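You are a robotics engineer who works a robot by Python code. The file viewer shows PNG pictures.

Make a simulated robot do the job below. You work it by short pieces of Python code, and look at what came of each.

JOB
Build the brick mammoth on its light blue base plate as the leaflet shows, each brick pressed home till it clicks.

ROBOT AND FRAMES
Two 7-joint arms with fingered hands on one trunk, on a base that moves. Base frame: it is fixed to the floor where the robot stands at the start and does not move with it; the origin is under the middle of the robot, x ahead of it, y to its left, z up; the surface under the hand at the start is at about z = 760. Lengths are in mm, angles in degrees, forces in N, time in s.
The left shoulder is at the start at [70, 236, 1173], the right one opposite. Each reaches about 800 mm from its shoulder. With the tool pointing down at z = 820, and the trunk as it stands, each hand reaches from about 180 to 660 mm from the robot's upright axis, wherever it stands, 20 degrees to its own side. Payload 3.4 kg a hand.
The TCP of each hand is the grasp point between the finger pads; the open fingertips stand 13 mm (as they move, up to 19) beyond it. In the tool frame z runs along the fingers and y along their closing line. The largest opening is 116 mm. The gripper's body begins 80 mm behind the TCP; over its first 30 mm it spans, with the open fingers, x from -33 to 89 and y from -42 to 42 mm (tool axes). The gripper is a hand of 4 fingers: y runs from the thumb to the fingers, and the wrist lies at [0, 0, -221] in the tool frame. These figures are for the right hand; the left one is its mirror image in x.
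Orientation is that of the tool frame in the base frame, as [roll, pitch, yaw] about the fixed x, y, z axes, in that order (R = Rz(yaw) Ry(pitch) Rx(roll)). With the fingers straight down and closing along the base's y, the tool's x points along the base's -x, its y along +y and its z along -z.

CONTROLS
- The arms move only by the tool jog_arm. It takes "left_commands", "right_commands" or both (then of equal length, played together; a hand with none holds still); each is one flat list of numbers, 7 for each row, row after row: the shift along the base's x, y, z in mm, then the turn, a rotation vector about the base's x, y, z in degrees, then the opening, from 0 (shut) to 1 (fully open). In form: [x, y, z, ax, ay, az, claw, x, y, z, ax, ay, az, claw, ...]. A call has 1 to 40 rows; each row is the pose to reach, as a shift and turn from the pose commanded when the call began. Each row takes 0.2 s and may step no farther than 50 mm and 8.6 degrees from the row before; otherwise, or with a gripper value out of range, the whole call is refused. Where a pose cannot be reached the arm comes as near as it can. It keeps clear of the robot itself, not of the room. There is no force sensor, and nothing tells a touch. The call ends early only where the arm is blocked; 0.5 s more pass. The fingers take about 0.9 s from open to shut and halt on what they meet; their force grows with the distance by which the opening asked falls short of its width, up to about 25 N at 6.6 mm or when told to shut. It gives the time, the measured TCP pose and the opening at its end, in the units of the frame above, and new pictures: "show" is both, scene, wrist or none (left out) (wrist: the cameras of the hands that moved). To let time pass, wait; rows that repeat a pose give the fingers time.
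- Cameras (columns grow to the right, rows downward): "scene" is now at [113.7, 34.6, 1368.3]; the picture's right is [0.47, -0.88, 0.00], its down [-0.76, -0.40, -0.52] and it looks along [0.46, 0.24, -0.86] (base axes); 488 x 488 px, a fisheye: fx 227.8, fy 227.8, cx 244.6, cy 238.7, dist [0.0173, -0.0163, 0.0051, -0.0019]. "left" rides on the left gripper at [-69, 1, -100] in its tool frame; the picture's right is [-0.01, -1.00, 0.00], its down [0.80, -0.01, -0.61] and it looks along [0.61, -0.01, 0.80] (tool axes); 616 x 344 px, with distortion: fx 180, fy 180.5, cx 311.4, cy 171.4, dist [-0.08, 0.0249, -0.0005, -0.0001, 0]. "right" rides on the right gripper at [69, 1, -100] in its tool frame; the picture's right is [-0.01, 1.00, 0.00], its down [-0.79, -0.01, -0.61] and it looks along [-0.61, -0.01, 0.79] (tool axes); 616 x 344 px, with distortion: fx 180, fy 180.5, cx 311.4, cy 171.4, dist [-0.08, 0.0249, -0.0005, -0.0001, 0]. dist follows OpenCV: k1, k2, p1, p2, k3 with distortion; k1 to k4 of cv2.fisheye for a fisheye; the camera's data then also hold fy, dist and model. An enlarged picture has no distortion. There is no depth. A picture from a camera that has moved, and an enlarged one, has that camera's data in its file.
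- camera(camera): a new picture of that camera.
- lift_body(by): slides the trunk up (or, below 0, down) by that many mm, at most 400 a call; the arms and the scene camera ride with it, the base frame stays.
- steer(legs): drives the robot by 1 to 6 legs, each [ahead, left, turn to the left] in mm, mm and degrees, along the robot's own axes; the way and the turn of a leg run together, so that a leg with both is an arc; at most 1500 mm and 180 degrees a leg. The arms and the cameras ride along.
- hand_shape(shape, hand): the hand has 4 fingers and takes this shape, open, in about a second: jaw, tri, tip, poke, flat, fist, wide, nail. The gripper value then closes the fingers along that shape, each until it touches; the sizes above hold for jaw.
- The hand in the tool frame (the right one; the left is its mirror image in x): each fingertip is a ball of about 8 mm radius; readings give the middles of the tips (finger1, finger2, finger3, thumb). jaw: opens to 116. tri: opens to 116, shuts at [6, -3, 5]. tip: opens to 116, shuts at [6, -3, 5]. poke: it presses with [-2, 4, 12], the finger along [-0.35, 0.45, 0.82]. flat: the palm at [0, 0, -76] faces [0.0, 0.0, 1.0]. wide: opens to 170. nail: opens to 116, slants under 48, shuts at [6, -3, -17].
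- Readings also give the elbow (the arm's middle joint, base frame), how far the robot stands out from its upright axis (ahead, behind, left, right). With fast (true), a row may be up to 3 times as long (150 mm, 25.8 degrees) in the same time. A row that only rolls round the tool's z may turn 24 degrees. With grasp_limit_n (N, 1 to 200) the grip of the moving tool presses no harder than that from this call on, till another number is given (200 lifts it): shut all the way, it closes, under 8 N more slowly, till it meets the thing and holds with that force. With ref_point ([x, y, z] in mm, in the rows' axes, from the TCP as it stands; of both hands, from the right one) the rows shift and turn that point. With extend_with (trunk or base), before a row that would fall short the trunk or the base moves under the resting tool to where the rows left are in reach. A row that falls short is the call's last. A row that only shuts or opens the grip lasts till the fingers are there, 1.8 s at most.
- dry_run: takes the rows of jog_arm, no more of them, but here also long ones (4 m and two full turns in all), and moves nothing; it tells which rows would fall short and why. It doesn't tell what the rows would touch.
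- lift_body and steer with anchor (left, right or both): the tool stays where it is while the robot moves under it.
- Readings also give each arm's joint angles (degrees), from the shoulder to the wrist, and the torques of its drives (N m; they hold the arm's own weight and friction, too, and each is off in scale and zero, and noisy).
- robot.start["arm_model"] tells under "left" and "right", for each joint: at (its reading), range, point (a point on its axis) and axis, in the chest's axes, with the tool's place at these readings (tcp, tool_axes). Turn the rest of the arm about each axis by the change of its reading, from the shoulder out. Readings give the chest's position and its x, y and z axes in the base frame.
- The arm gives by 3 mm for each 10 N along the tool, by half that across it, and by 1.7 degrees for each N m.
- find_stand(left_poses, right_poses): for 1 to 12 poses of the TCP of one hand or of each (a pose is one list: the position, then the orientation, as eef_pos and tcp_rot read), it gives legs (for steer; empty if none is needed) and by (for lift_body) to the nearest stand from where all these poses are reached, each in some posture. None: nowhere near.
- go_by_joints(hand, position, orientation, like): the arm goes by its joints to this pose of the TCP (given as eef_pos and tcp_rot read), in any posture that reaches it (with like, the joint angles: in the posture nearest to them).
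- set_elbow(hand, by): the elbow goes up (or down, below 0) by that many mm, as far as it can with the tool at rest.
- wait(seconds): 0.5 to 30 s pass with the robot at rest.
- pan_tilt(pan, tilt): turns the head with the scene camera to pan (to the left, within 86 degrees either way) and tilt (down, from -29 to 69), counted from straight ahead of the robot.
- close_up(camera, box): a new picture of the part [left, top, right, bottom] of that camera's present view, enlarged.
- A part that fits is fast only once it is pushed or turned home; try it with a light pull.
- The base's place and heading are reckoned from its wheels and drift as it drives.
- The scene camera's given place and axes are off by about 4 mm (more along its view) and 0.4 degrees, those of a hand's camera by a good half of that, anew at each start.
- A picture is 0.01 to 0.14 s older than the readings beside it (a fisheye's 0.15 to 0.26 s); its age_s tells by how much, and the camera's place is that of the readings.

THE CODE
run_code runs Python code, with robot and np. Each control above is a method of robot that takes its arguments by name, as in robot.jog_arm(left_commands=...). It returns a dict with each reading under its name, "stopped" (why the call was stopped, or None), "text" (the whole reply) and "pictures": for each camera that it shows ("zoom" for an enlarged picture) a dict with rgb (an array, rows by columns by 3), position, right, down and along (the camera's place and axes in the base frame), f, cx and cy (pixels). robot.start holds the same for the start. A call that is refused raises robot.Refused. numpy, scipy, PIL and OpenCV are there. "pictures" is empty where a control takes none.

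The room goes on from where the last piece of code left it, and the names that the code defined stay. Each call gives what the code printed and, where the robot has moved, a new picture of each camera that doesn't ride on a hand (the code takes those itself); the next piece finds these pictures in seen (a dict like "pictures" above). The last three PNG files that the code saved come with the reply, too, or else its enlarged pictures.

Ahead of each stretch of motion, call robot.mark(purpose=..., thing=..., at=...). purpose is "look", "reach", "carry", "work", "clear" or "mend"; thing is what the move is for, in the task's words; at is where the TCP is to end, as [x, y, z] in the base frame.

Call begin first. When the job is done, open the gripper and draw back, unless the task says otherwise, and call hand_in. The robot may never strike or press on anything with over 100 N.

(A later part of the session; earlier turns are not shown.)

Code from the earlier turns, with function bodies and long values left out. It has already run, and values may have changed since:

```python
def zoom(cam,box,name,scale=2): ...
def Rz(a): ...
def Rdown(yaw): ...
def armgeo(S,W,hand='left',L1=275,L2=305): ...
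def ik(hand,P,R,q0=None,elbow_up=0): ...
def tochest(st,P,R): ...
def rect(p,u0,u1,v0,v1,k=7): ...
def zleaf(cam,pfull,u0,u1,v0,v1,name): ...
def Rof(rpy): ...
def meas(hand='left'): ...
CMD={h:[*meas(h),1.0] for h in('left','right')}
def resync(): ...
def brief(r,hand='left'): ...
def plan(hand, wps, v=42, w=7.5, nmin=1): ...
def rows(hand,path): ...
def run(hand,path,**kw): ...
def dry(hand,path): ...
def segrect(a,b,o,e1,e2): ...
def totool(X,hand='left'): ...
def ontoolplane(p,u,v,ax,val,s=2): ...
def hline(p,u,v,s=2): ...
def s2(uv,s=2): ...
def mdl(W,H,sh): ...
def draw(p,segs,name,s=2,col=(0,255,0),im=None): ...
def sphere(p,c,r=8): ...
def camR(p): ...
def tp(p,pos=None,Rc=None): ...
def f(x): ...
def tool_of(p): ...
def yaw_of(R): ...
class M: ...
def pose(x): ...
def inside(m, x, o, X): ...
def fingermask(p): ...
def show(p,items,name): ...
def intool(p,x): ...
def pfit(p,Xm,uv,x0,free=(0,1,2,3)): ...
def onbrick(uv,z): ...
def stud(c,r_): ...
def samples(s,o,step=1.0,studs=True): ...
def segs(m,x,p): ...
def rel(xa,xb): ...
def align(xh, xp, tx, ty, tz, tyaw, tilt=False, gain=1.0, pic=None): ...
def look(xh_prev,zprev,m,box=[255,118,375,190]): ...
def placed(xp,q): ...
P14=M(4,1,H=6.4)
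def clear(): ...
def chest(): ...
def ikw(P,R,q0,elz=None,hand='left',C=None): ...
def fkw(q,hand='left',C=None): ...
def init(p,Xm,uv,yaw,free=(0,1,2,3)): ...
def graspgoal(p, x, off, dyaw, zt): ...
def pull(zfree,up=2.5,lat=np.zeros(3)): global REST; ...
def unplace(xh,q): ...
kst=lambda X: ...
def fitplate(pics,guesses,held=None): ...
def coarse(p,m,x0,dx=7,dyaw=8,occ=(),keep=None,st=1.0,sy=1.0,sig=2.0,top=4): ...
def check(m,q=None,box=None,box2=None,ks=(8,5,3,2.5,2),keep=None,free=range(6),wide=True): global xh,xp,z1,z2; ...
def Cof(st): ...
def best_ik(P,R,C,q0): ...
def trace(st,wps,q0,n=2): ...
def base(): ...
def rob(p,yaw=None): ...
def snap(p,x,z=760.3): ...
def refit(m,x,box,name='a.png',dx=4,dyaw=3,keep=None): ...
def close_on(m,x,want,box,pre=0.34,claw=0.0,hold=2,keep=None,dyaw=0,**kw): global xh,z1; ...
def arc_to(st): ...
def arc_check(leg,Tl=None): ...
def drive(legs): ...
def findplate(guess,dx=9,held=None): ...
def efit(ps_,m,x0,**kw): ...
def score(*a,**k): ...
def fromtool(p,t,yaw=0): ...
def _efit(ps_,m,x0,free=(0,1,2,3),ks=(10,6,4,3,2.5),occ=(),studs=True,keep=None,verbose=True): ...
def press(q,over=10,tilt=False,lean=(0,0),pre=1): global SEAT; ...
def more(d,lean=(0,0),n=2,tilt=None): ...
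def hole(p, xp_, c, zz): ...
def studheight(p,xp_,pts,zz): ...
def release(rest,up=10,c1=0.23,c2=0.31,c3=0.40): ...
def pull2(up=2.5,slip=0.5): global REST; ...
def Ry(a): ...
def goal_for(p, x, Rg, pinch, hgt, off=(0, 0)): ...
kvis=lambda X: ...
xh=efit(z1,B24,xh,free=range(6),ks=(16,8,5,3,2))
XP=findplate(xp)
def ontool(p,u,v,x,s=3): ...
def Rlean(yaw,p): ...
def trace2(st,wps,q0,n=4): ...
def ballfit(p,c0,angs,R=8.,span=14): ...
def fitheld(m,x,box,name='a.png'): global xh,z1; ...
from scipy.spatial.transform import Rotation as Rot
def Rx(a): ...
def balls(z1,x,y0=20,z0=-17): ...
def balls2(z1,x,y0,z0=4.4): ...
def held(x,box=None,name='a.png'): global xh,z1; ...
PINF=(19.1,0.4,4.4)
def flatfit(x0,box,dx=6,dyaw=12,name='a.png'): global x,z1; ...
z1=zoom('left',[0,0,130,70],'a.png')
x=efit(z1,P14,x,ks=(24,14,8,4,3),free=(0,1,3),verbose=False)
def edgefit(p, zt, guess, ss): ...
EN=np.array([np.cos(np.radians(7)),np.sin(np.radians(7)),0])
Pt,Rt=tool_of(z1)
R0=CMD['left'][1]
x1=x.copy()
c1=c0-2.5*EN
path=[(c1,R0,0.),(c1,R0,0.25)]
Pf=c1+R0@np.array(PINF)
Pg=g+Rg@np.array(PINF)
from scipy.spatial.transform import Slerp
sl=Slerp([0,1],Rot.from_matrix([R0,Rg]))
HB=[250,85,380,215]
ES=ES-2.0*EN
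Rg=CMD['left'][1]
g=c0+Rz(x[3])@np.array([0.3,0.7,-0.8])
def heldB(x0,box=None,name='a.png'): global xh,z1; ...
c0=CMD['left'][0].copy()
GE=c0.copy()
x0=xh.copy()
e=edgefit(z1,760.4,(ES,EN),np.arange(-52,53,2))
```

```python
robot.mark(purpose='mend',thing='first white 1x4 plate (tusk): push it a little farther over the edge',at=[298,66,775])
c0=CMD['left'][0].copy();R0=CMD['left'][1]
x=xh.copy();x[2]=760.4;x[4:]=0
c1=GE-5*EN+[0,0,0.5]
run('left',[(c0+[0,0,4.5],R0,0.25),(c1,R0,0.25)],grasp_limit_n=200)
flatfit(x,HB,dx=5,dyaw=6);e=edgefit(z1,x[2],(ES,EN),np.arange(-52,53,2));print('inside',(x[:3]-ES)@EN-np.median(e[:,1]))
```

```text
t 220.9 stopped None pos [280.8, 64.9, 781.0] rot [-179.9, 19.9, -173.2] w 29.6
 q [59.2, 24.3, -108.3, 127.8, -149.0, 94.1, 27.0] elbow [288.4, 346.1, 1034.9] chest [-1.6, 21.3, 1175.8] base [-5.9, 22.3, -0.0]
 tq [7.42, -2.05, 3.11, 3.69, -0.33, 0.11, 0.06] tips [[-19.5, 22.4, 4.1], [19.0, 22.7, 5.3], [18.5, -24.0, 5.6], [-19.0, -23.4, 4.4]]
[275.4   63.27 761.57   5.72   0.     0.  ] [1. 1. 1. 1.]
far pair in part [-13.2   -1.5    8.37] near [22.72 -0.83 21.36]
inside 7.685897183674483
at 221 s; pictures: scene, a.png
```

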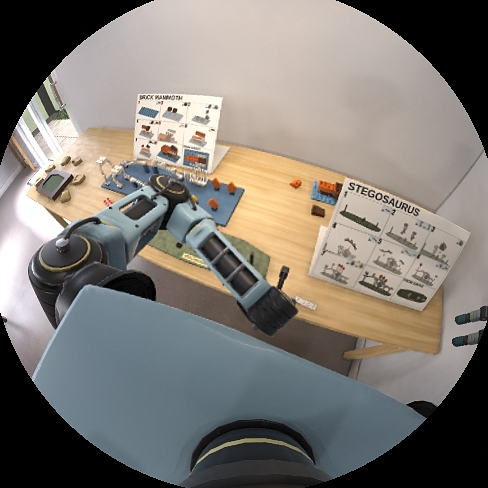

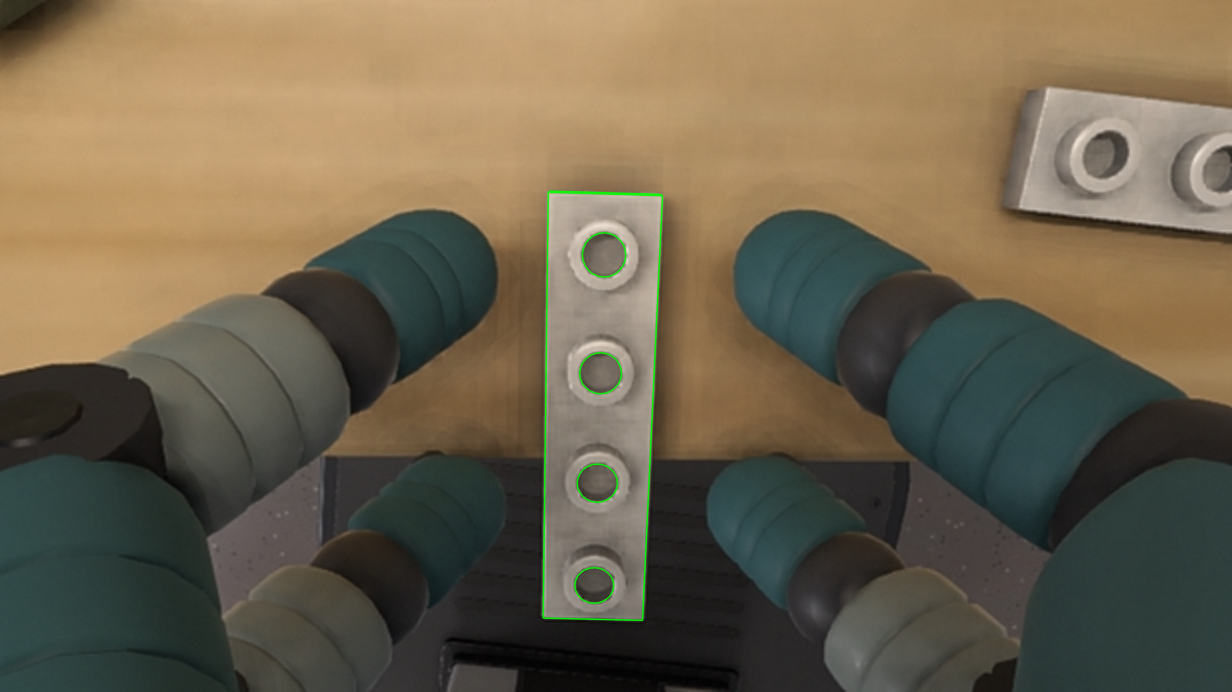

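```python
Rg=CMD['left'][1];x[2]=760.8
ga=goal_for(z1,x,Rg,PINF,10.8,off=(42,0));ax=Rz(x[3])[:,0];c0=CMD['left'][0].copy()
path=plan('left',[(c0+[0,0,12]+ax*8,Rg,0.2),(ga+[0,0,12]-ax*12,Rg,0.04),(ga+[0,0,5],Rg,0.03),(ga,Rg,0.03)],v=16)
path+=[(ga-ax*3.5,Rg,0.03),(ga-ax*6.8,Rg,0.03)]
dry('left',path);run('left',path)
x0=x.copy();x0[:3]-=3*ax
flatfit(x0,[250,150,380,275],dx=4,dyaw=5);e=edgefit(z1,x[2],(ES,EN),np.arange(-52,53,2));print('inside',(x[:3]-ES)@EN-np.median(e[:,1]),len(e))
```

```text
8 rows: every row is in reach
left fingertips at the last pose, as now bent (base frame): [[344.0, 96.0, 786.0], [309.0, 93.0, 772.0], [314.0, 47.0, 772.0], [349.0, 51.0, 786.0]]
t 222.9 stopped None pos [327.5, 72.2, 783.8] rot [179.8, 20.1, -173.2] w 3.7
 q [62.3, 27.2, -105.0, 123.5, -145.3, 89.2, 20.5] elbow [290.2, 359.7, 1051.0] chest [-1.4, 21.3, 1175.9] base [-5.9, 22.4, -0.0]
 tq [7.93, -1.56, 3.7, 3.25, -0.43, 0.11, 0.03] tips [[-19.2, 9.2, 4.9], [19.0, 10.0, 3.8], [18.5, -8.4, 3.7], [-19.3, -9.9, 5.5]]
[275.85  64.27 760.89   5.64   0.     0.  ] [0.99 0.99 0.99 0.99]
far pair in part [34.57  0.97 10.39] near [70.42  1.64 23.57]
inside 7.7861033024360395 24
at 223 s; pictures: scene, a.png
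```

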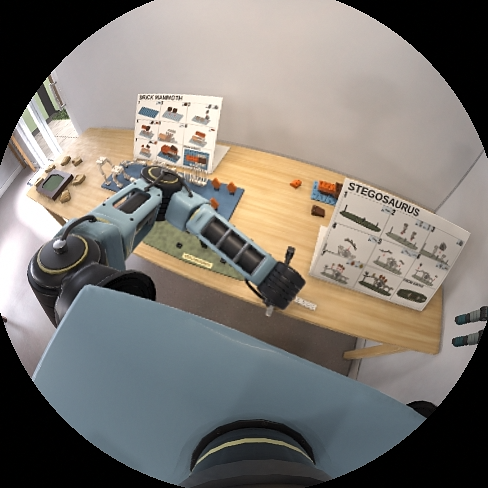

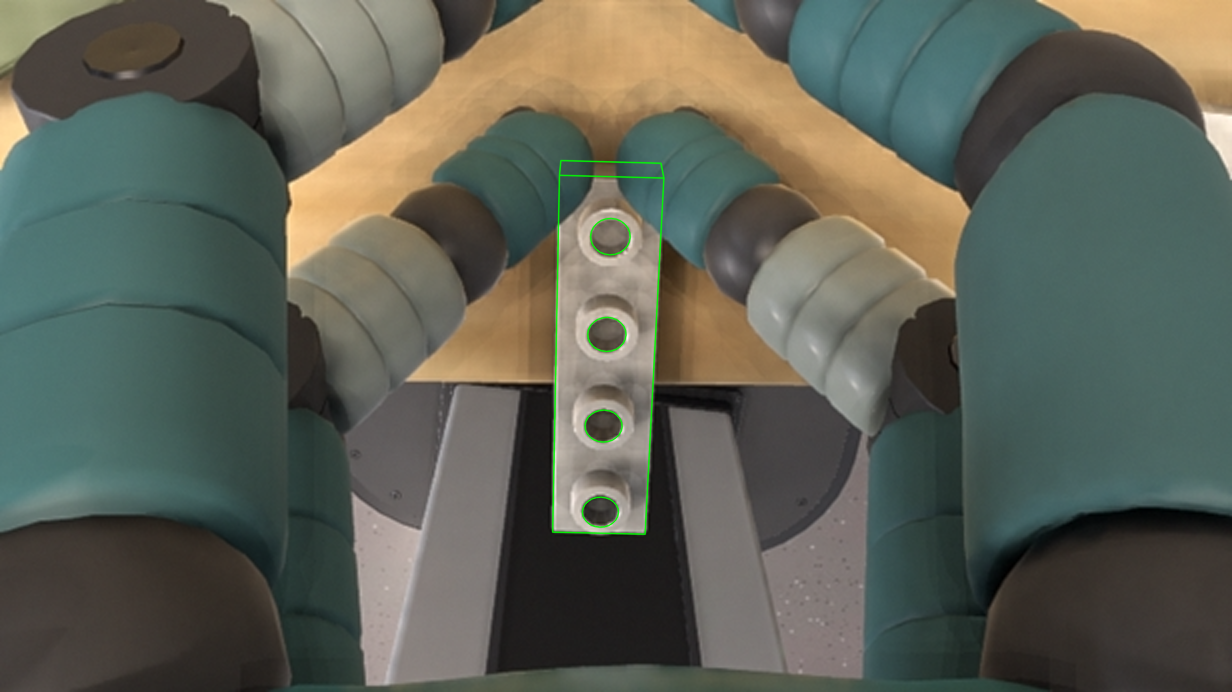

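```python
c0=CMD['left'][0].copy()
run('left',[(c0-ax*1.6-Rz(x[3])[:,1]*.4-[0,0,.3],Rg,0.03),(c0-ax*3.2-Rz(x[3])[:,1]*.8-[0,0,.5],Rg,0.03)])
x0=x.copy();x0[:3]-=2.5*ax
flatfit(x0,[250,150,380,275],dx=4,dyaw=5);e=edgefit(z1,x[2],(ES,EN),np.arange(-52,53,2));print('inside',(x[:3]-ES)@EN-np.median(e[:,1]),len(e))
```

```text
t 223.6 stopped None pos [325.3, 71.2, 783.2] rot [179.8, 20.1, -173.2] w 3.7
 q [62.0, 26.8, -105.2, 123.4, -145.5, 89.5, 20.8] elbow [287.9, 359.5, 1047.3] chest [-1.4, 21.3, 1175.9] base [-5.9, 22.4, -0.0]
 tq [7.58, -1.7, 3.07, 2.73, -0.31, 0.01, 0.05] tips [[-19.2, 10.2, 4.4], [19.0, 10.0, 3.8], [18.5, -8.4, 3.7], [-19.3, -9.9, 5.5]]
[274.28  62.69 761.12   4.9    0.     0.  ] [0.99 0.99 0.99 0.99]
far pair in part [34.14  0.7   9.76] near [69.98  1.76 22.95]
inside 5.762005394192115 21
at 224 s; pictures: scene, a.png
```

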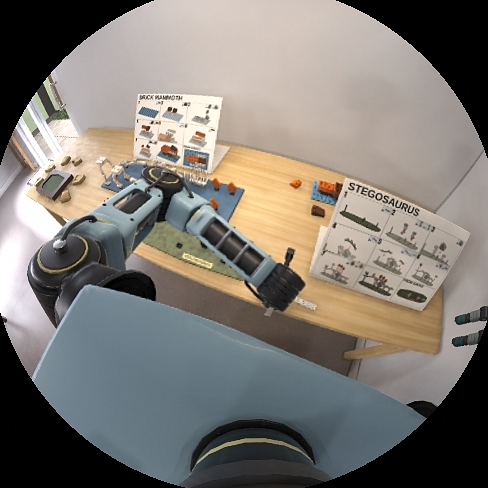

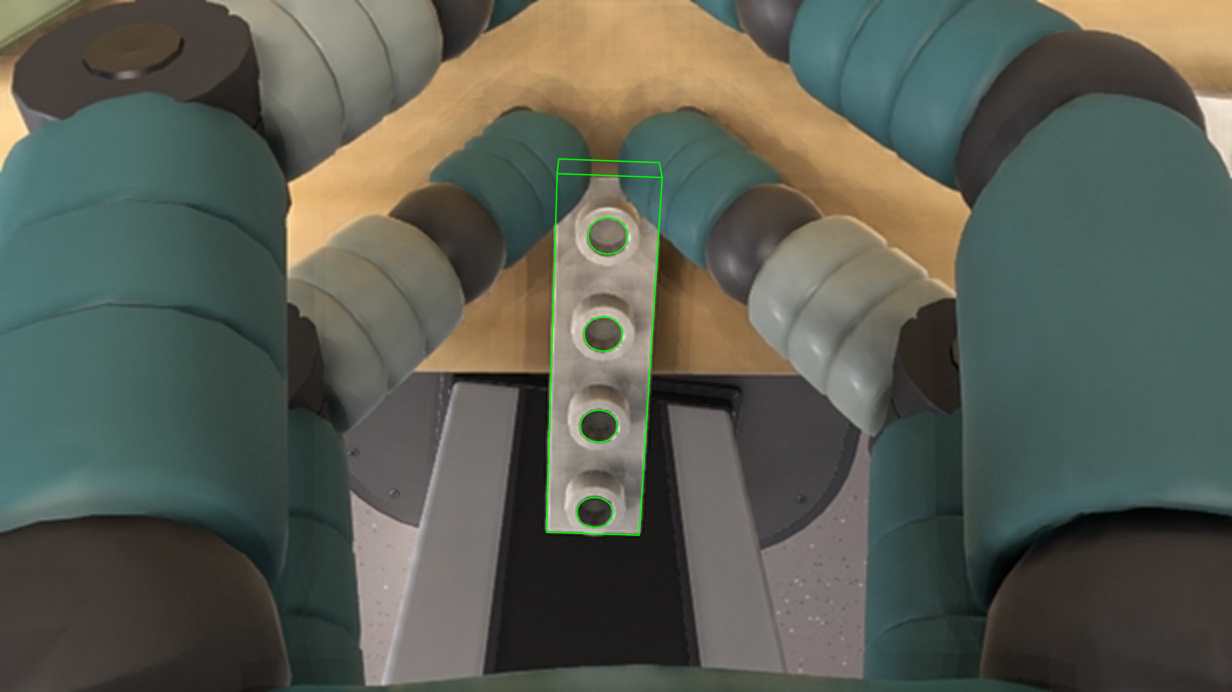

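```python
c0=CMD['left'][0].copy()
run('left',[(c0-ax*1.9,Rg,0.03)])
x0=x.copy();x0[:3]-=1.8*ax
flatfit(x0,[250,150,380,275],dx=3,dyaw=4);e=edgefit(z1,x[2],(ES,EN),np.arange(-52,53,2));print('inside',(x[:3]-ES)@EN-np.median(e[:,1]),len(e))
```

```text
t 224.2 stopped None pos [322.5, 70.8, 783.0] rot [179.8, 20.0, -173.2] w 3.4
 q [61.9, 26.8, -105.3, 123.7, -145.7, 89.7, 21.1] elbow [287.9, 359.5, 1047.3] chest [-1.4, 21.3, 1175.9] base [-5.9, 22.4, -0.0]
 tq [7.58, -1.04, 3.37, 3.39, -0.08, -0.06, -0.01] tips [[-19.2, 10.2, 4.4], [19.2, 9.7, 4.9], [19.0, -9.9, 4.8], [-19.3, -9.9, 5.5]]
[271.56  62.16 761.13   4.91   0.     0.  ] [0.99 0.99 0.99 0.99]
far pair in part [33.87  0.81  9.46] near [69.74  1.93 22.56]
inside 3.6916680080083584 21
at 224 s; pictures: scene, a.png
```

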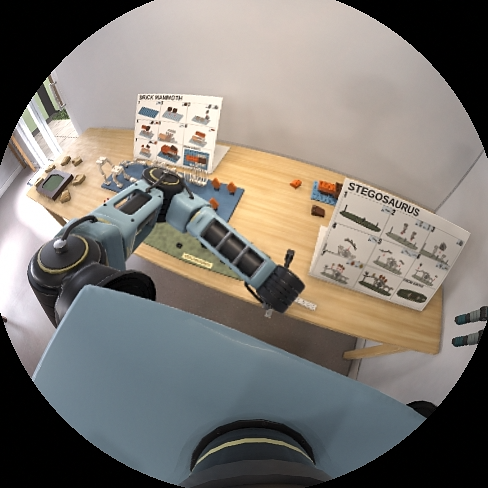

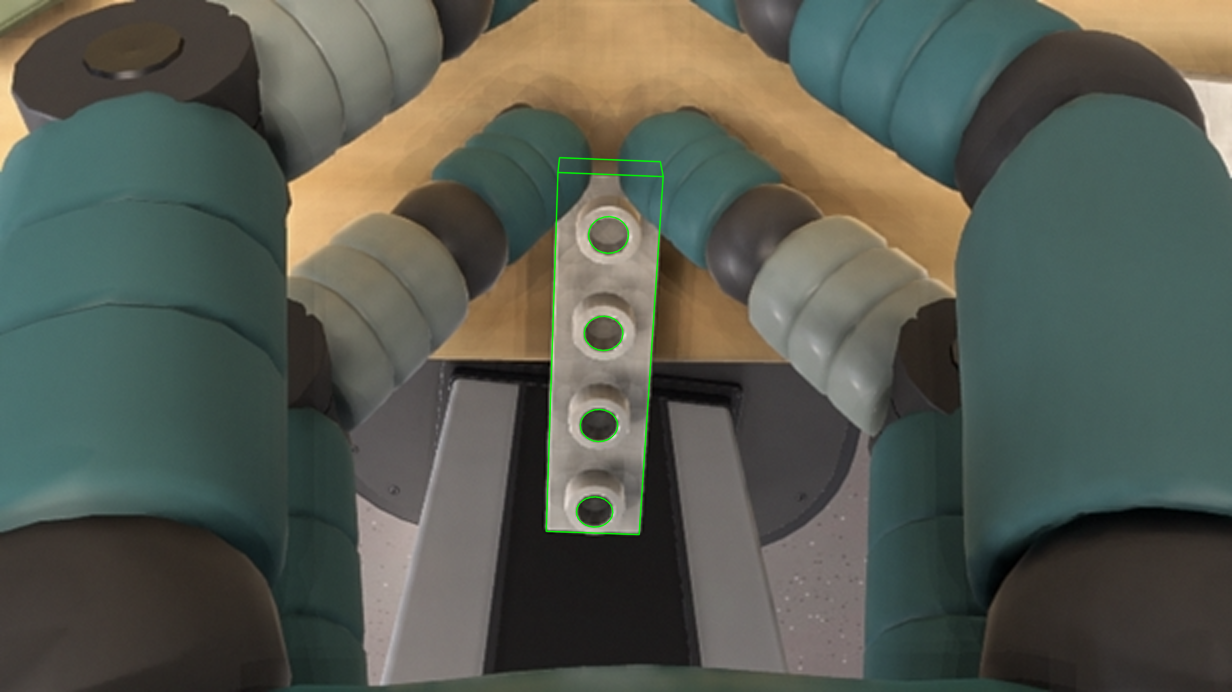

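```python
c0=CMD['left'][0].copy();ax=Rz(x[3])[:,0]
Pt,Rt=tool_of(z1);Rn=Rlean(yaw_of(Rg)+((x[3]+180-yaw_of(Rt)+180)%360-180),-20.5)
gb=goal_for(z1,x,Rn,PINF,9.5,off=(-12.3,0))
robot.mark(purpose='reach',thing='first white 1x4 plate (tusk): grip its overhanging sides',at=[float(v) for v in gb-[0,0,6]])
path=[(c0+ax*3.5,Rg,0.03),(c0+ax*6+[0,0,4],Rg,0.1),(c0+ax*4+[0,0,11],Rg,0.25),(c0-ax*12+[0,0,13],Rn,0.25),(gb+ax*14+[0,0,12],Rn,0.25),(gb+ax*3+[0,0,6],Rn,0.25),(gb,Rn,0.25)]
dry('left',path);run('left',path);Rg=Rn
flatfit(x,HB,dx=4,dyaw=4);e=edgefit(z1,x[2],(ES,EN),np.arange(-52,53,2));print('inside',(x[:3]-ES)@EN-np.median(e[:,1]),len(e))
```

```text
7 rows: every row is in reach
left fingertips at the last pose, as now bent (base frame): [[295.0, 77.0, 784.0], [259.0, 74.0, 771.0], [261.0, 54.0, 772.0], [297.0, 57.0, 784.0]]
t 226.1 stopped None pos [276.7, 64.2, 783.0] rot [179.8, 20.2, -174.7] w 28.1
 q [60.2, 24.0, -109.2, 128.6, -148.9, 94.2, 26.8] elbow [291.7, 344.2, 1038.9] chest [-1.5, 21.2, 1175.9] base [-5.9, 22.4, -0.0]
 tq [7.16, -1.98, 2.73, 2.95, -0.4, 0.0, 0.01] tips [[-19.7, 23.2, 5.1], [19.4, 23.1, 4.9], [19.3, -22.5, 5.2], [-18.5, -23.0, 4.1]]
[270.86  63.64 760.8    4.81   0.     0.  ] [1. 1. 1. 1.]
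far pair in part [-11.61  -0.63  10.97] near [24.27 -0.42 24.08]
inside 3.6500069701693953 32
at 226 s; pictures: scene, a.png
```

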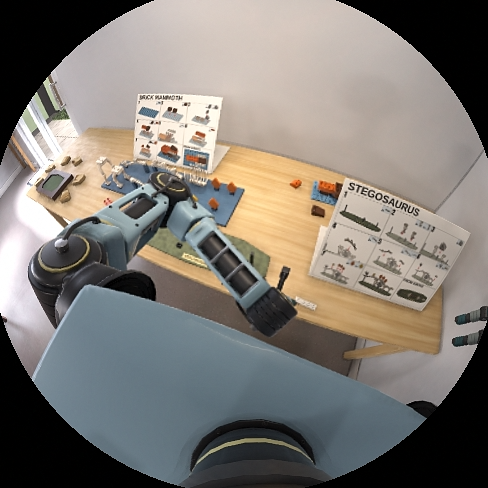

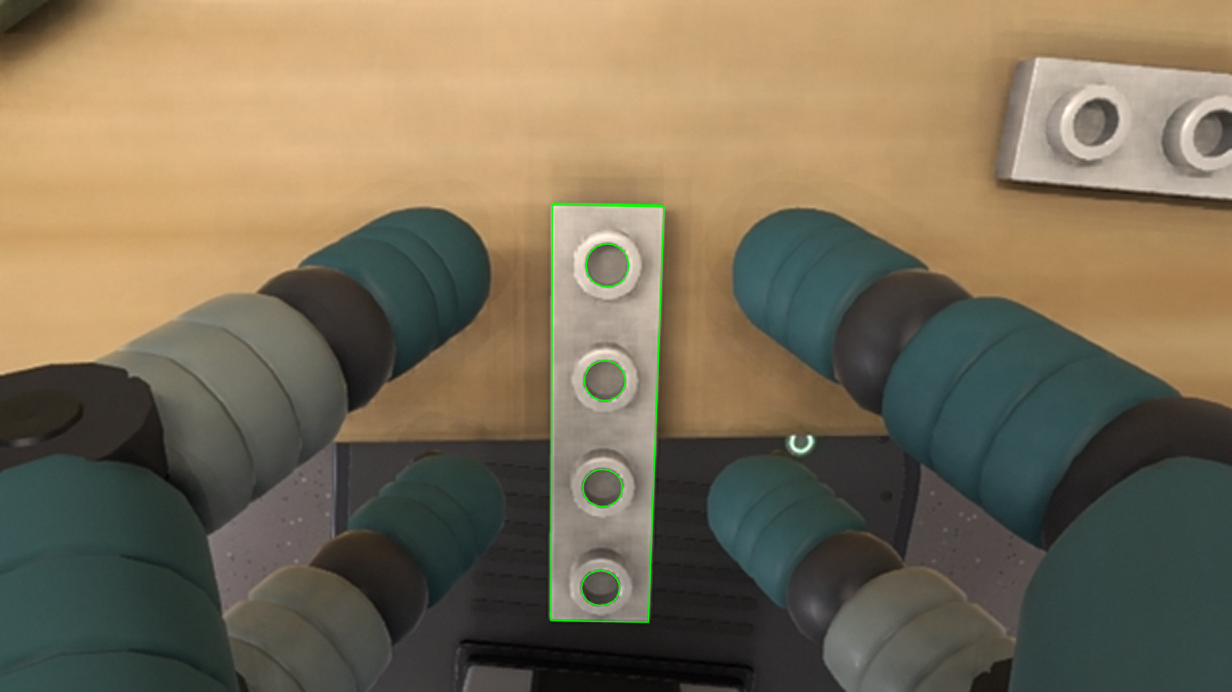

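```python
c0=CMD['left'][0].copy();g=c0+Rz(x[3])@np.array([-0.3,0.6,-7.6])
run('left',[(c0+(g-c0)*.55,Rg,0.25),(g,Rg,0.25)])
flatfit(x,HB,dx=3,dyaw=3)
```

```text
t 226.9 stopped None pos [275.4, 65.9, 776.5] rot [179.8, 20.2, -174.7] w 28.6
 q [59.7, 24.1, -109.9, 127.9, -149.7, 93.4, 26.9] elbow [288.7, 345.7, 1034.6] chest [-1.9, 21.2, 1176.0] base [-5.9, 22.4, -0.0]
 tq [6.4, -1.45, 2.15, 2.7, -0.07, -0.18, -0.01] tips [[-19.7, 23.2, 5.1], [18.7, 21.9, 3.0], [19.3, -22.5, 5.2], [-18.5, -23.0, 4.1]]
[270.89  62.22 760.51   4.92   0.     0.  ] [1. 1. 1. 1.]
far pair in part [-12.69   0.16   5.08] near [23.18  0.38 18.19]
at 227 s; pictures: scene, a.png
```

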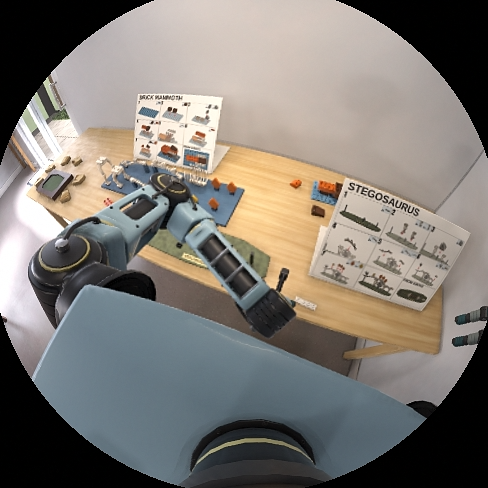

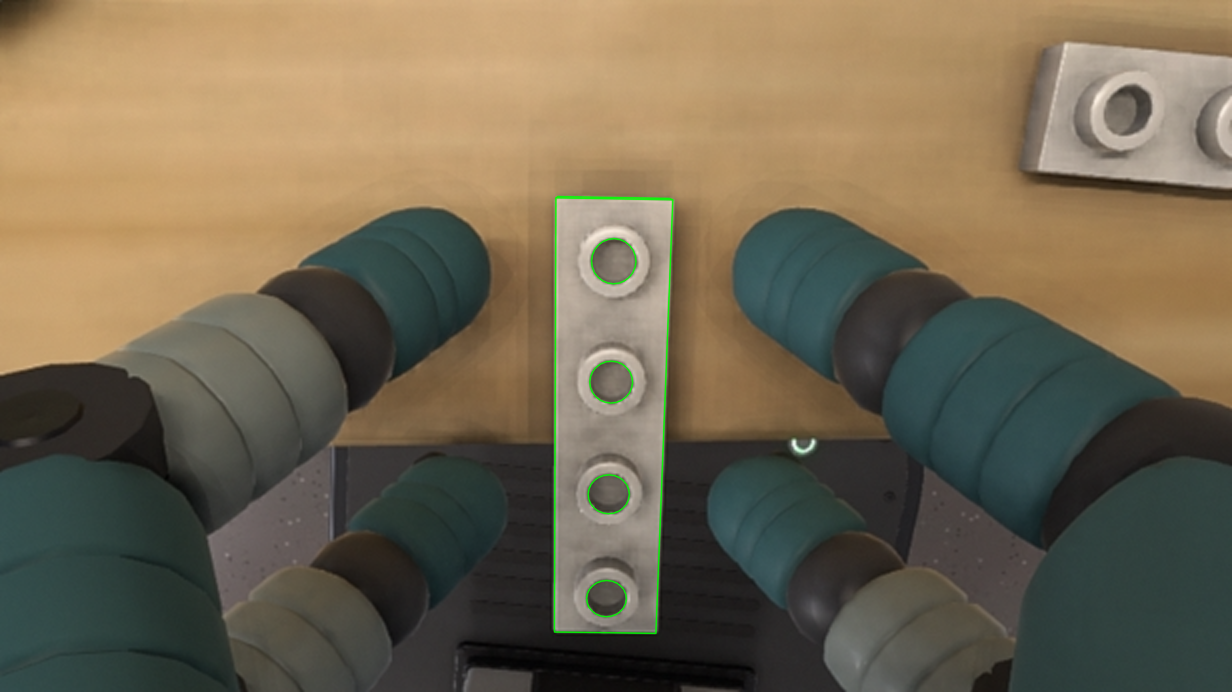

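```python
c0=CMD['left'][0].copy();g=c0+[0,0,-1.9]
run('left',[(c0-[0,0,1],Rg,0.18),(g,Rg,0.16),(g,Rg,0.),(g,Rg,0.),(g,Rg,0.),(g,Rg,0.)],grasp_limit_n=8)
heldB(x)
```

```text
t 233.2 stopped None pos [277.0, 65.5, 773.9] rot [179.8, 20.0, -174.7] w 16.3
 q [59.4, 24.0, -110.2, 127.4, -150.1, 92.9, 26.9] elbow [289.2, 347.8, 1034.2] chest [-1.8, 21.3, 1175.9] base [-5.9, 22.4, -0.0]
 tq [8.06, -0.93, 3.55, 3.04, -0.69, 0.09, -0.04] tips [[-18.6, 6.4, 0.6], [19.3, 14.6, 3.4], [18.8, -13.2, 3.0], [-18.9, -9.6, 1.6]]
part [270.87  64.79 759.67   4.13  -0.45  -1.2 ] [1.   0.99 0.73 1.   0.73 1.  ]
 in tool [ 7.44  0.8  10.21] rel yaw/tilt [178.98 -18.8    0.74]
 far pair in part [-12.9   -0.7    1.73] near [23.25 -0.06 14.05]
at 233 s; pictures: scene, a.png
```

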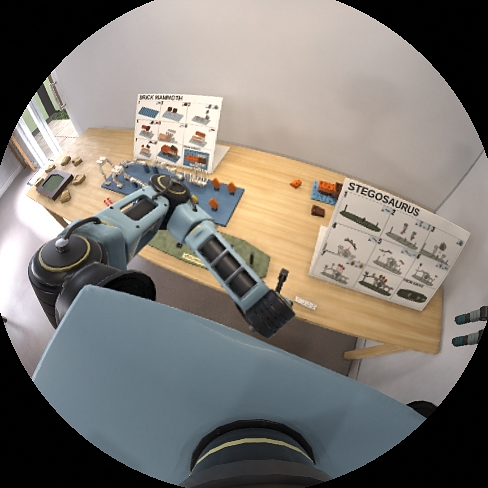

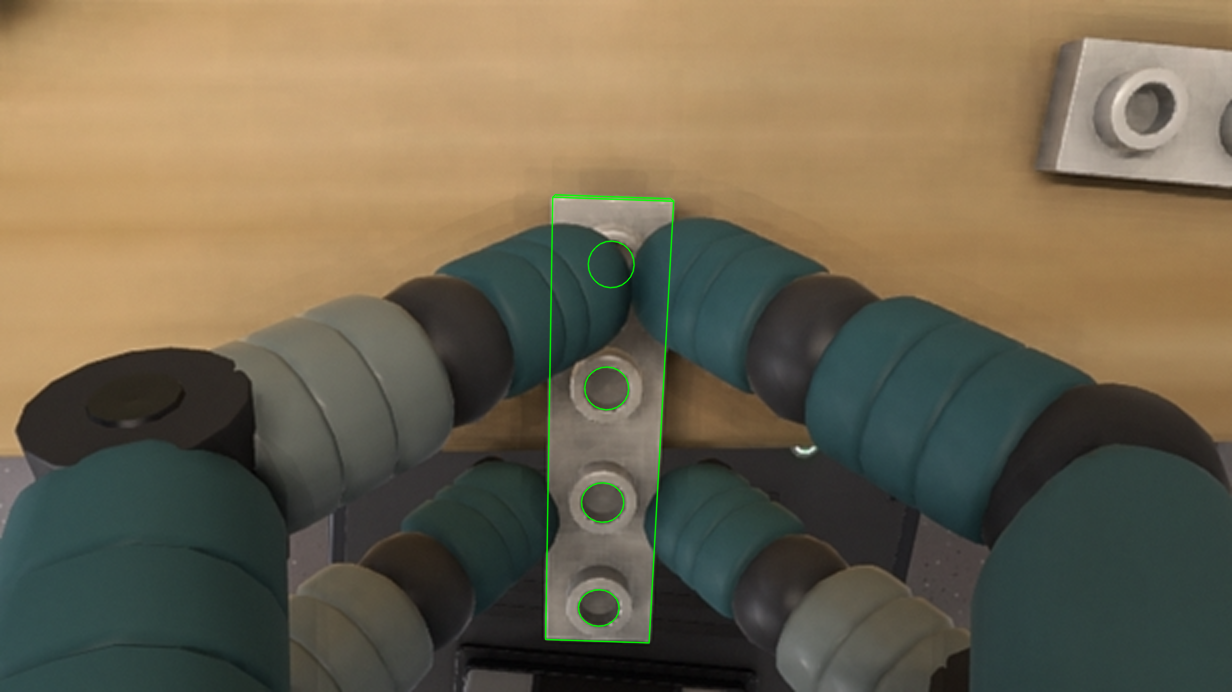

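```python
robot.mark(purpose='carry',thing='first white 1x4 plate (tusk)',at=[779,8,820])
c0=CMD['left'][0].copy()
run('left',[(c0+[0,0,1.4]+ax*.2,Rg,0.),(c0+[0,0,2.8]+ax*.5,Rg,0.)])
_,x0=look(xh,z1,P14,HB);heldB(x0)
```

```text
t 234.5 stopped None pos [275.5, 65.6, 775.4] rot [179.8, 20.1, -174.7] w 16.3
 q [59.7, 24.2, -109.9, 127.9, -149.8, 93.3, 26.9] elbow [285.5, 346.7, 1035.7] chest [-1.4, 21.3, 1175.9] base [-5.8, 22.4, -0.0]
 tq [7.52, -1.52, 3.02, 3.29, -0.34, -0.01, -0.02] tips [[-18.6, 6.4, 0.6], [19.3, 13.9, 2.9], [18.8, -13.2, 3.0], [-18.9, -9.6, 1.6]]
part [271.99  63.61 763.18   4.04  -0.83   0.03] [1. 1. 1. 1. 1. 1.]
 in tool [ 7.55  0.73 10.37] rel yaw/tilt [179.11 -20.04   1.18]
 far pair in part [-12.88  -0.65   1.65] near [23.   -0.1  14.74]
at 235 s; pictures: scene, a.png
```

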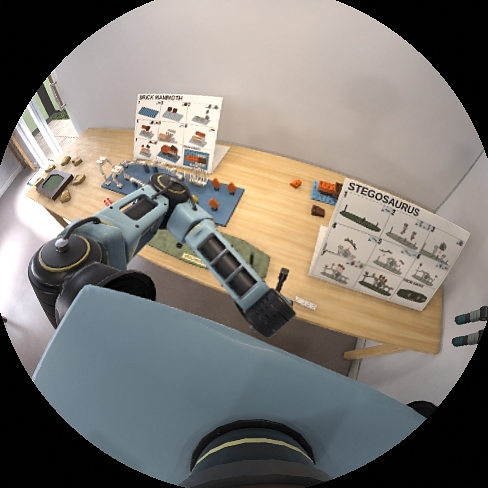

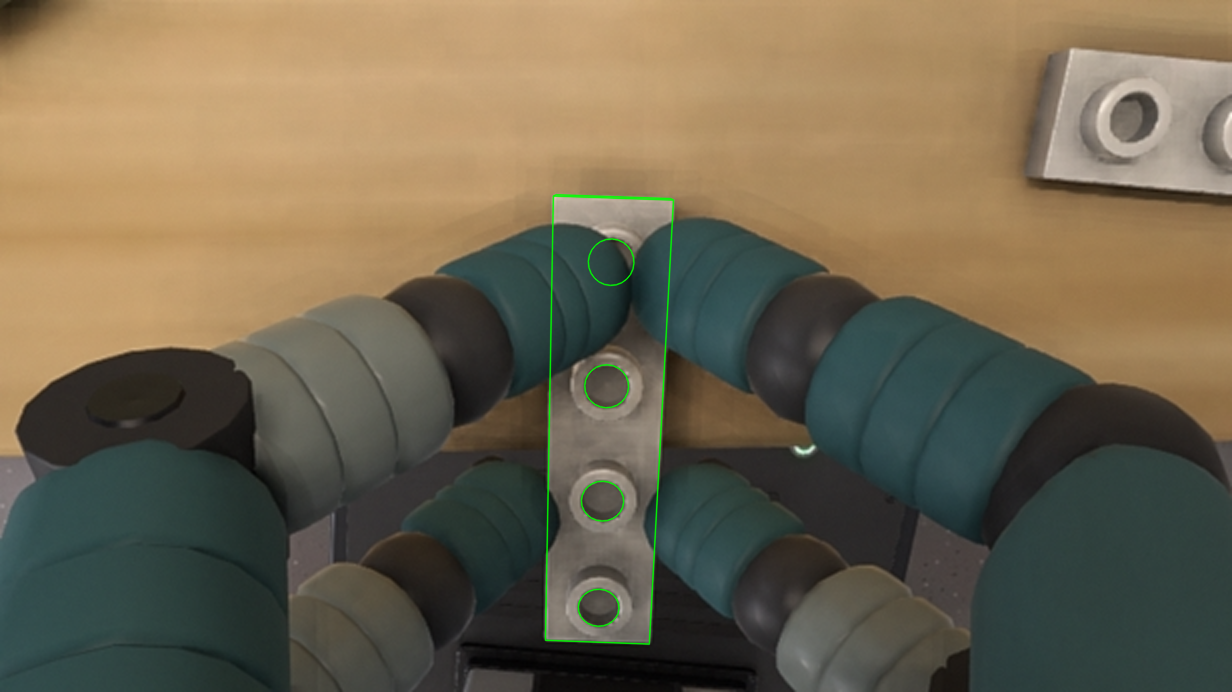

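```python
c0=CMD['left'][0].copy()
run('left',[(c0+[0,0,5]+ax*1,Rg,0.),(c0+[0,0,12]+ax*8,Rg,0.),(c0+[0,0,18]+ax*26,Rg,0.),(c0+[0,0,26]+ax*40,Rg,0.)])
_,x0=look(xh,z1,P14,HB);heldB(x0)
```

```text
t 238.7 stopped None pos [315.5, 69.1, 802.4] rot [179.9, 20.1, -174.8] w 16.3
 q [64.1, 27.0, -104.7, 127.4, -143.2, 91.7, 21.2] elbow [295.4, 358.6, 1057.1] chest [-1.4, 21.3, 1175.9] base [-5.9, 22.4, -0.0]
 tq [8.85, -0.75, 3.98, 2.81, -0.31, 0.04, -0.06] tips [[-18.6, 6.4, 0.6], [19.3, 13.9, 2.9], [18.8, -13.2, 3.0], [-18.9, -9.6, 1.6]]
part [310.68  68.31 789.51   4.03  -0.64  -0.31] [0.91 0.91 0.91 0.91 0.73 0.91]
 in tool [ 7.24  0.79 10.08] rel yaw/tilt [179.06 -19.78   0.97]
 far pair in part [-13.07  -0.7    1.32] near [22.87 -0.12 14.25]
at 240 s; pictures: scene, a.png
```

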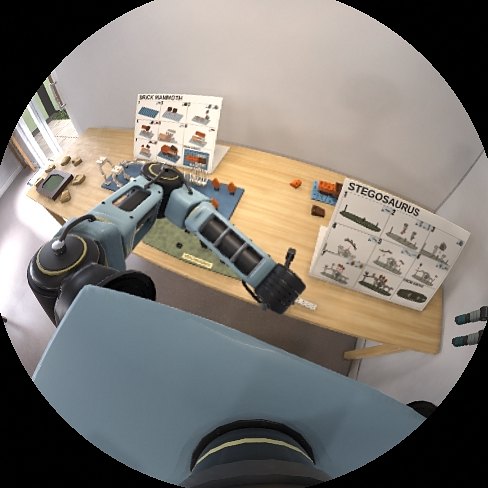

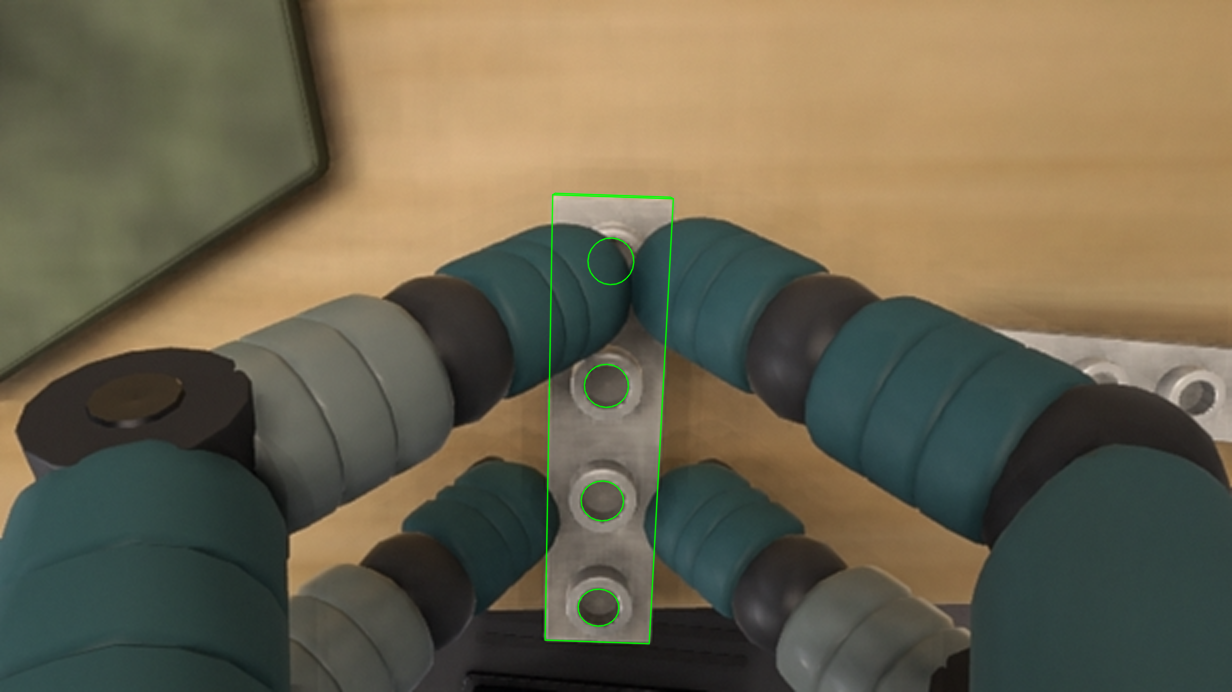

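```python
g=np.array([394,258,930.])
path=plan('left',[(np.array([328,85,885.]),Rlean(-155,-20),0.),(np.array([368,175,932.]),Rlean(-128,-20),0.),(g,Rlean(-100,-20),0.)],v=30)
dry('left',path);run('left',path);clear()
leg=arc_to((212,70,-25));print(leg);arc_check(leg)
_,x0=look(xh,z1,P14,HB);heldB(x0)
```

```text
12 rows: every row is in reach
left fingertips at the last pose, as now bent (base frame): [[391.0, 277.0, 939.0], [377.0, 244.0, 923.0], [404.0, 239.0, 923.0], [407.0, 275.0, 937.0]]
t 244.5 stopped None pos [393.9, 257.7, 931.3] rot [179.8, 19.6, -100.3] w 16.3
 q [87.6, 53.5, -94.1, 124.0, -104.1, 102.8, 59.8] elbow [253.3, 463.7, 1165.2] chest [-2.5, 22.7, 1175.3] base [-5.9, 22.4, -0.0]
 tq [9.38, 0.26, 4.49, 0.81, -0.33, 0.24, -0.01] tips [[-18.6, 6.4, 0.6], [19.3, 13.9, 2.9], [18.8, -13.2, 3.0], [-18.9, -9.6, 1.6]]
 clearance (axis) steg fore 259 upper 535 hand 250 | mam fore 473 upper 504 hand 367
[np.float64(204.04718089541166), np.float64(94.38080091822827), np.float64(-25.0)]
min: column, hand-mam, cam-mam, hand-steg, cam-steg, right-steg, relbow-wall [ 47. 327. 315. 146. 189. 288. 121.]
part [392.76 253.13 918.21  78.8    0.74   1.33] [0.98 0.98 0.98 0.98 0.98 0.98]
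 in tool [ 7.48  0.99 10.61] rel yaw/tilt [179.03 -20.94  -0.51]
 far pair in part [-13.06  -0.76   1.65] near [22.61 -0.15 15.3 ]
at 245 s; pictures: scene, a.png
```

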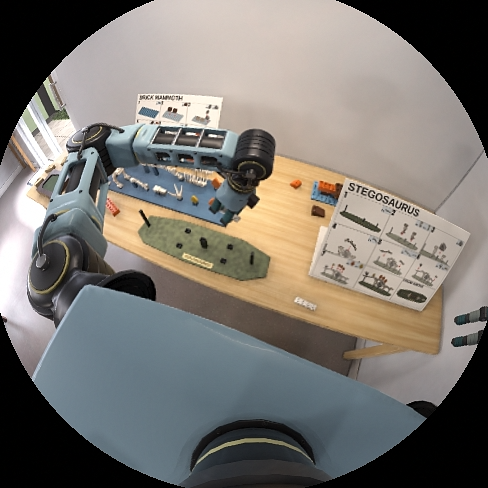

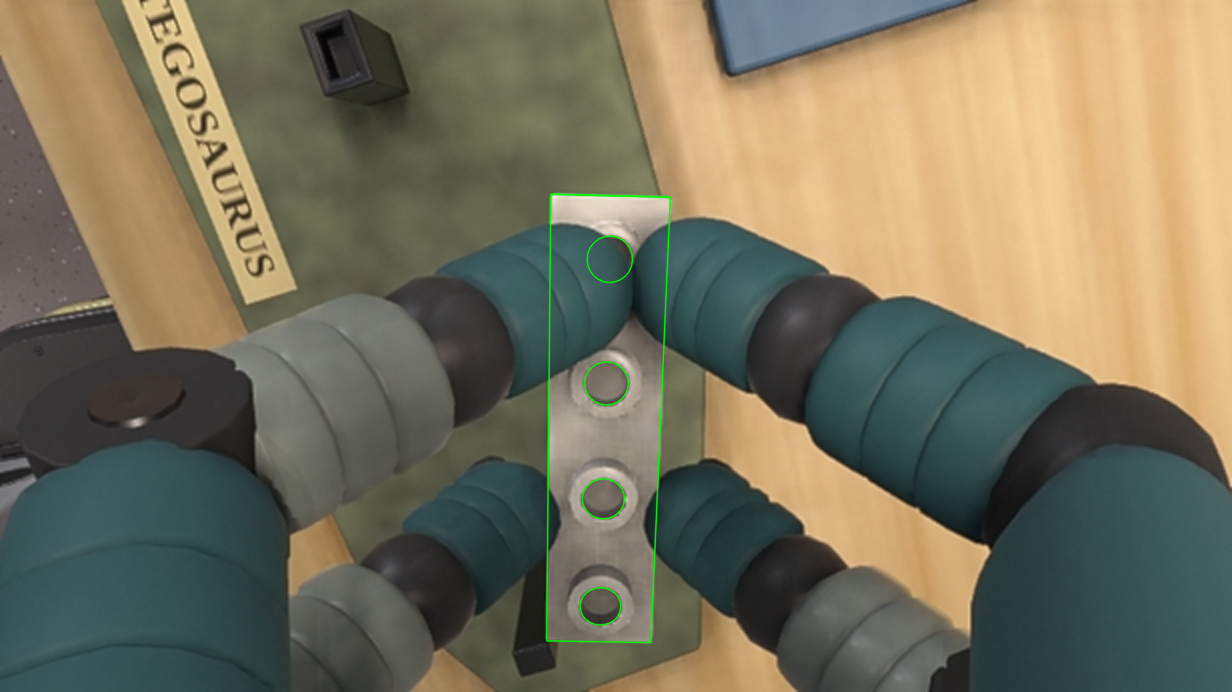

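```python
drive([leg]);clear()
zo=z1;z1,x0=look(xh,zo,P14,HB);heldB(x0)
xp=findplate(XP,dx=14,held=(P14,xh))
```

```text
t 251.6 stopped None pos [676.4, 114.9, 932.2] rot [-180.0, 19.6, -124.9] w 16.3
 q [87.6, 53.4, -94.1, 124.0, -104.2, 102.9, 60.3] elbow [633.6, 359.9, 1166.0] chest [219.6, 68.7, 1176.5] base [219.5, 70.0, -25.0]
 tq [9.63, -0.76, 4.5, 0.37, -0.26, 0.14, -0.03] tips [[-18.6, 6.4, 0.6], [19.3, 13.9, 2.9], [18.8, -13.2, 3.0], [-18.9, -9.6, 1.6]]
 clearance (axis) steg fore 140 upper 313 hand 115 | mam fore 224 upper 224 hand 382
part [675.94 110.75 918.04  54.38  -1.28   1.06] [0.97 0.97 0.97 0.97 0.97 0.97]
 in tool [ 7.37  0.66 10.53] rel yaw/tilt [179.76 -20.69   1.44]
 far pair in part [-13.14  -0.46   1.58] near [22.6  -0.32 15.07]
plate [752.24  22.68 758.76 -81.58   0.     0.  ] score 0.84
at 255 s; pictures: scene, a.png, b.png
```

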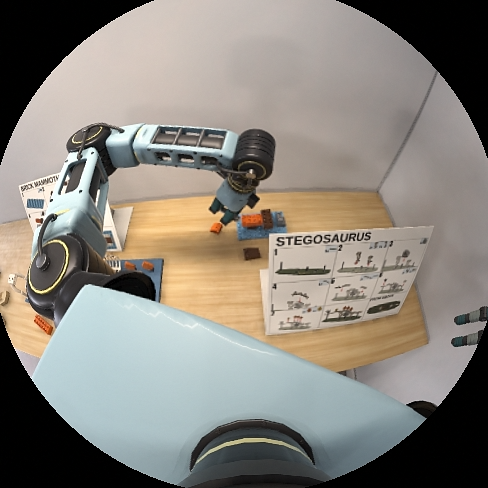

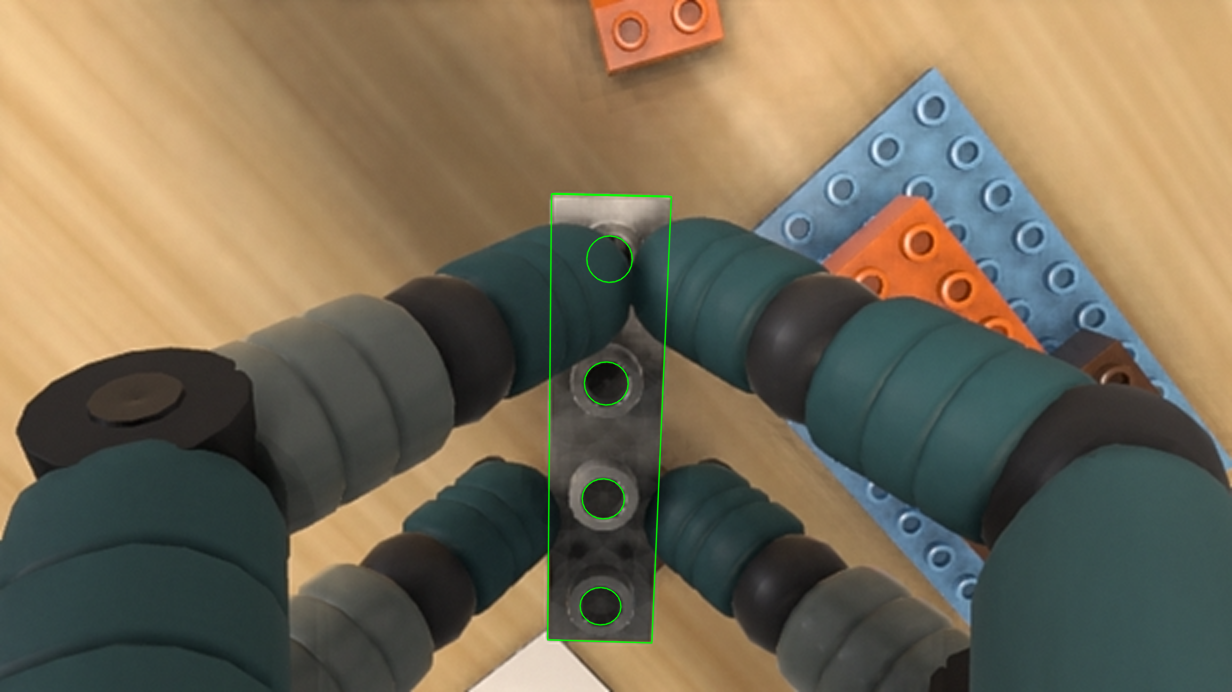

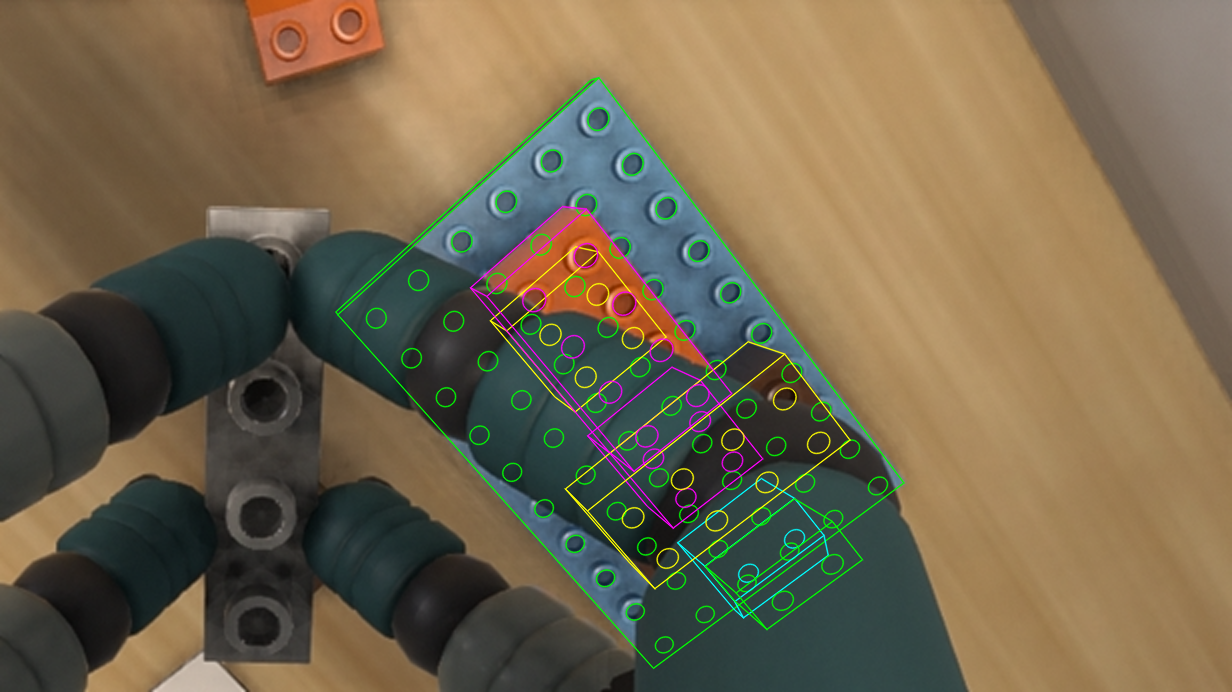

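```python
Q=(32,24,44.8,180)
xp[2]=760.0
g,Rg=align(xh,xp,32,24,44.8+13,180)
print(g,yaw_of(Rg))
robot.mark(purpose='carry',thing='first white 1x4 plate (tusk)',at=[float(v) for v in g-[0,0,13]])
path=plan('left',[(g+[-8,10,42],Rz(-4)@Rg,0.),(g,Rg,0.)],v=30)
dry('left',path);run('left',path);clear()
WB3=[180,20,440,250]
check(P14,(32,24,57.8,180),box=HB,box2=WB3)
```

```text
shift [ 102.35 -115.15 -100.24] turn [ 0.    0.   44.03]
[778.75  -0.25 831.96] -80.86832719108261
9 rows: every row is in reach
left fingertips at the last pose, as now bent (base frame): [[771.0, 17.0, 838.0], [768.0, -19.0, 823.0], [795.0, -14.0, 823.0], [786.0, 20.0, 836.0]]
t 257.2 stopped None pos [778.7, 0.8, 832.2] rot [179.7, 19.9, -81.0] w 16.3
 q [76.7, 15.2, -93.1, 54.0, -102.0, 96.4, 74.3] elbow [638.3, 181.2, 1109.7] chest [220.1, 67.6, 1175.8] base [219.5, 70.0, -25.0]
 tq [13.91, -0.22, 3.12, 0.82, -0.2, 0.16, 0.04] tips [[-18.6, 6.4, 0.6], [19.3, 13.9, 2.9], [18.8, -13.2, 3.0], [-18.9, -9.6, 1.6]]
 clearance (axis) steg fore 164 upper 195 hand 224 | mam fore 347 upper 347 hand 504
plate [752.94  24.23 759.47 -81.42  -0.06  -0.1 ] score 0.86
part [781.16  -3.31 817.18  98.19   0.88   1.05] score [0.99 0.99 0.  ]
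 in tool [ 7.33  0.82 10.41] rel yaw/tilt [178.87 -20.93  -0.76]
REL [31.55 23.73 57.68] [179.6   -0.94  -0.83]
at 258 s; pictures: scene, a.png, b.png
```

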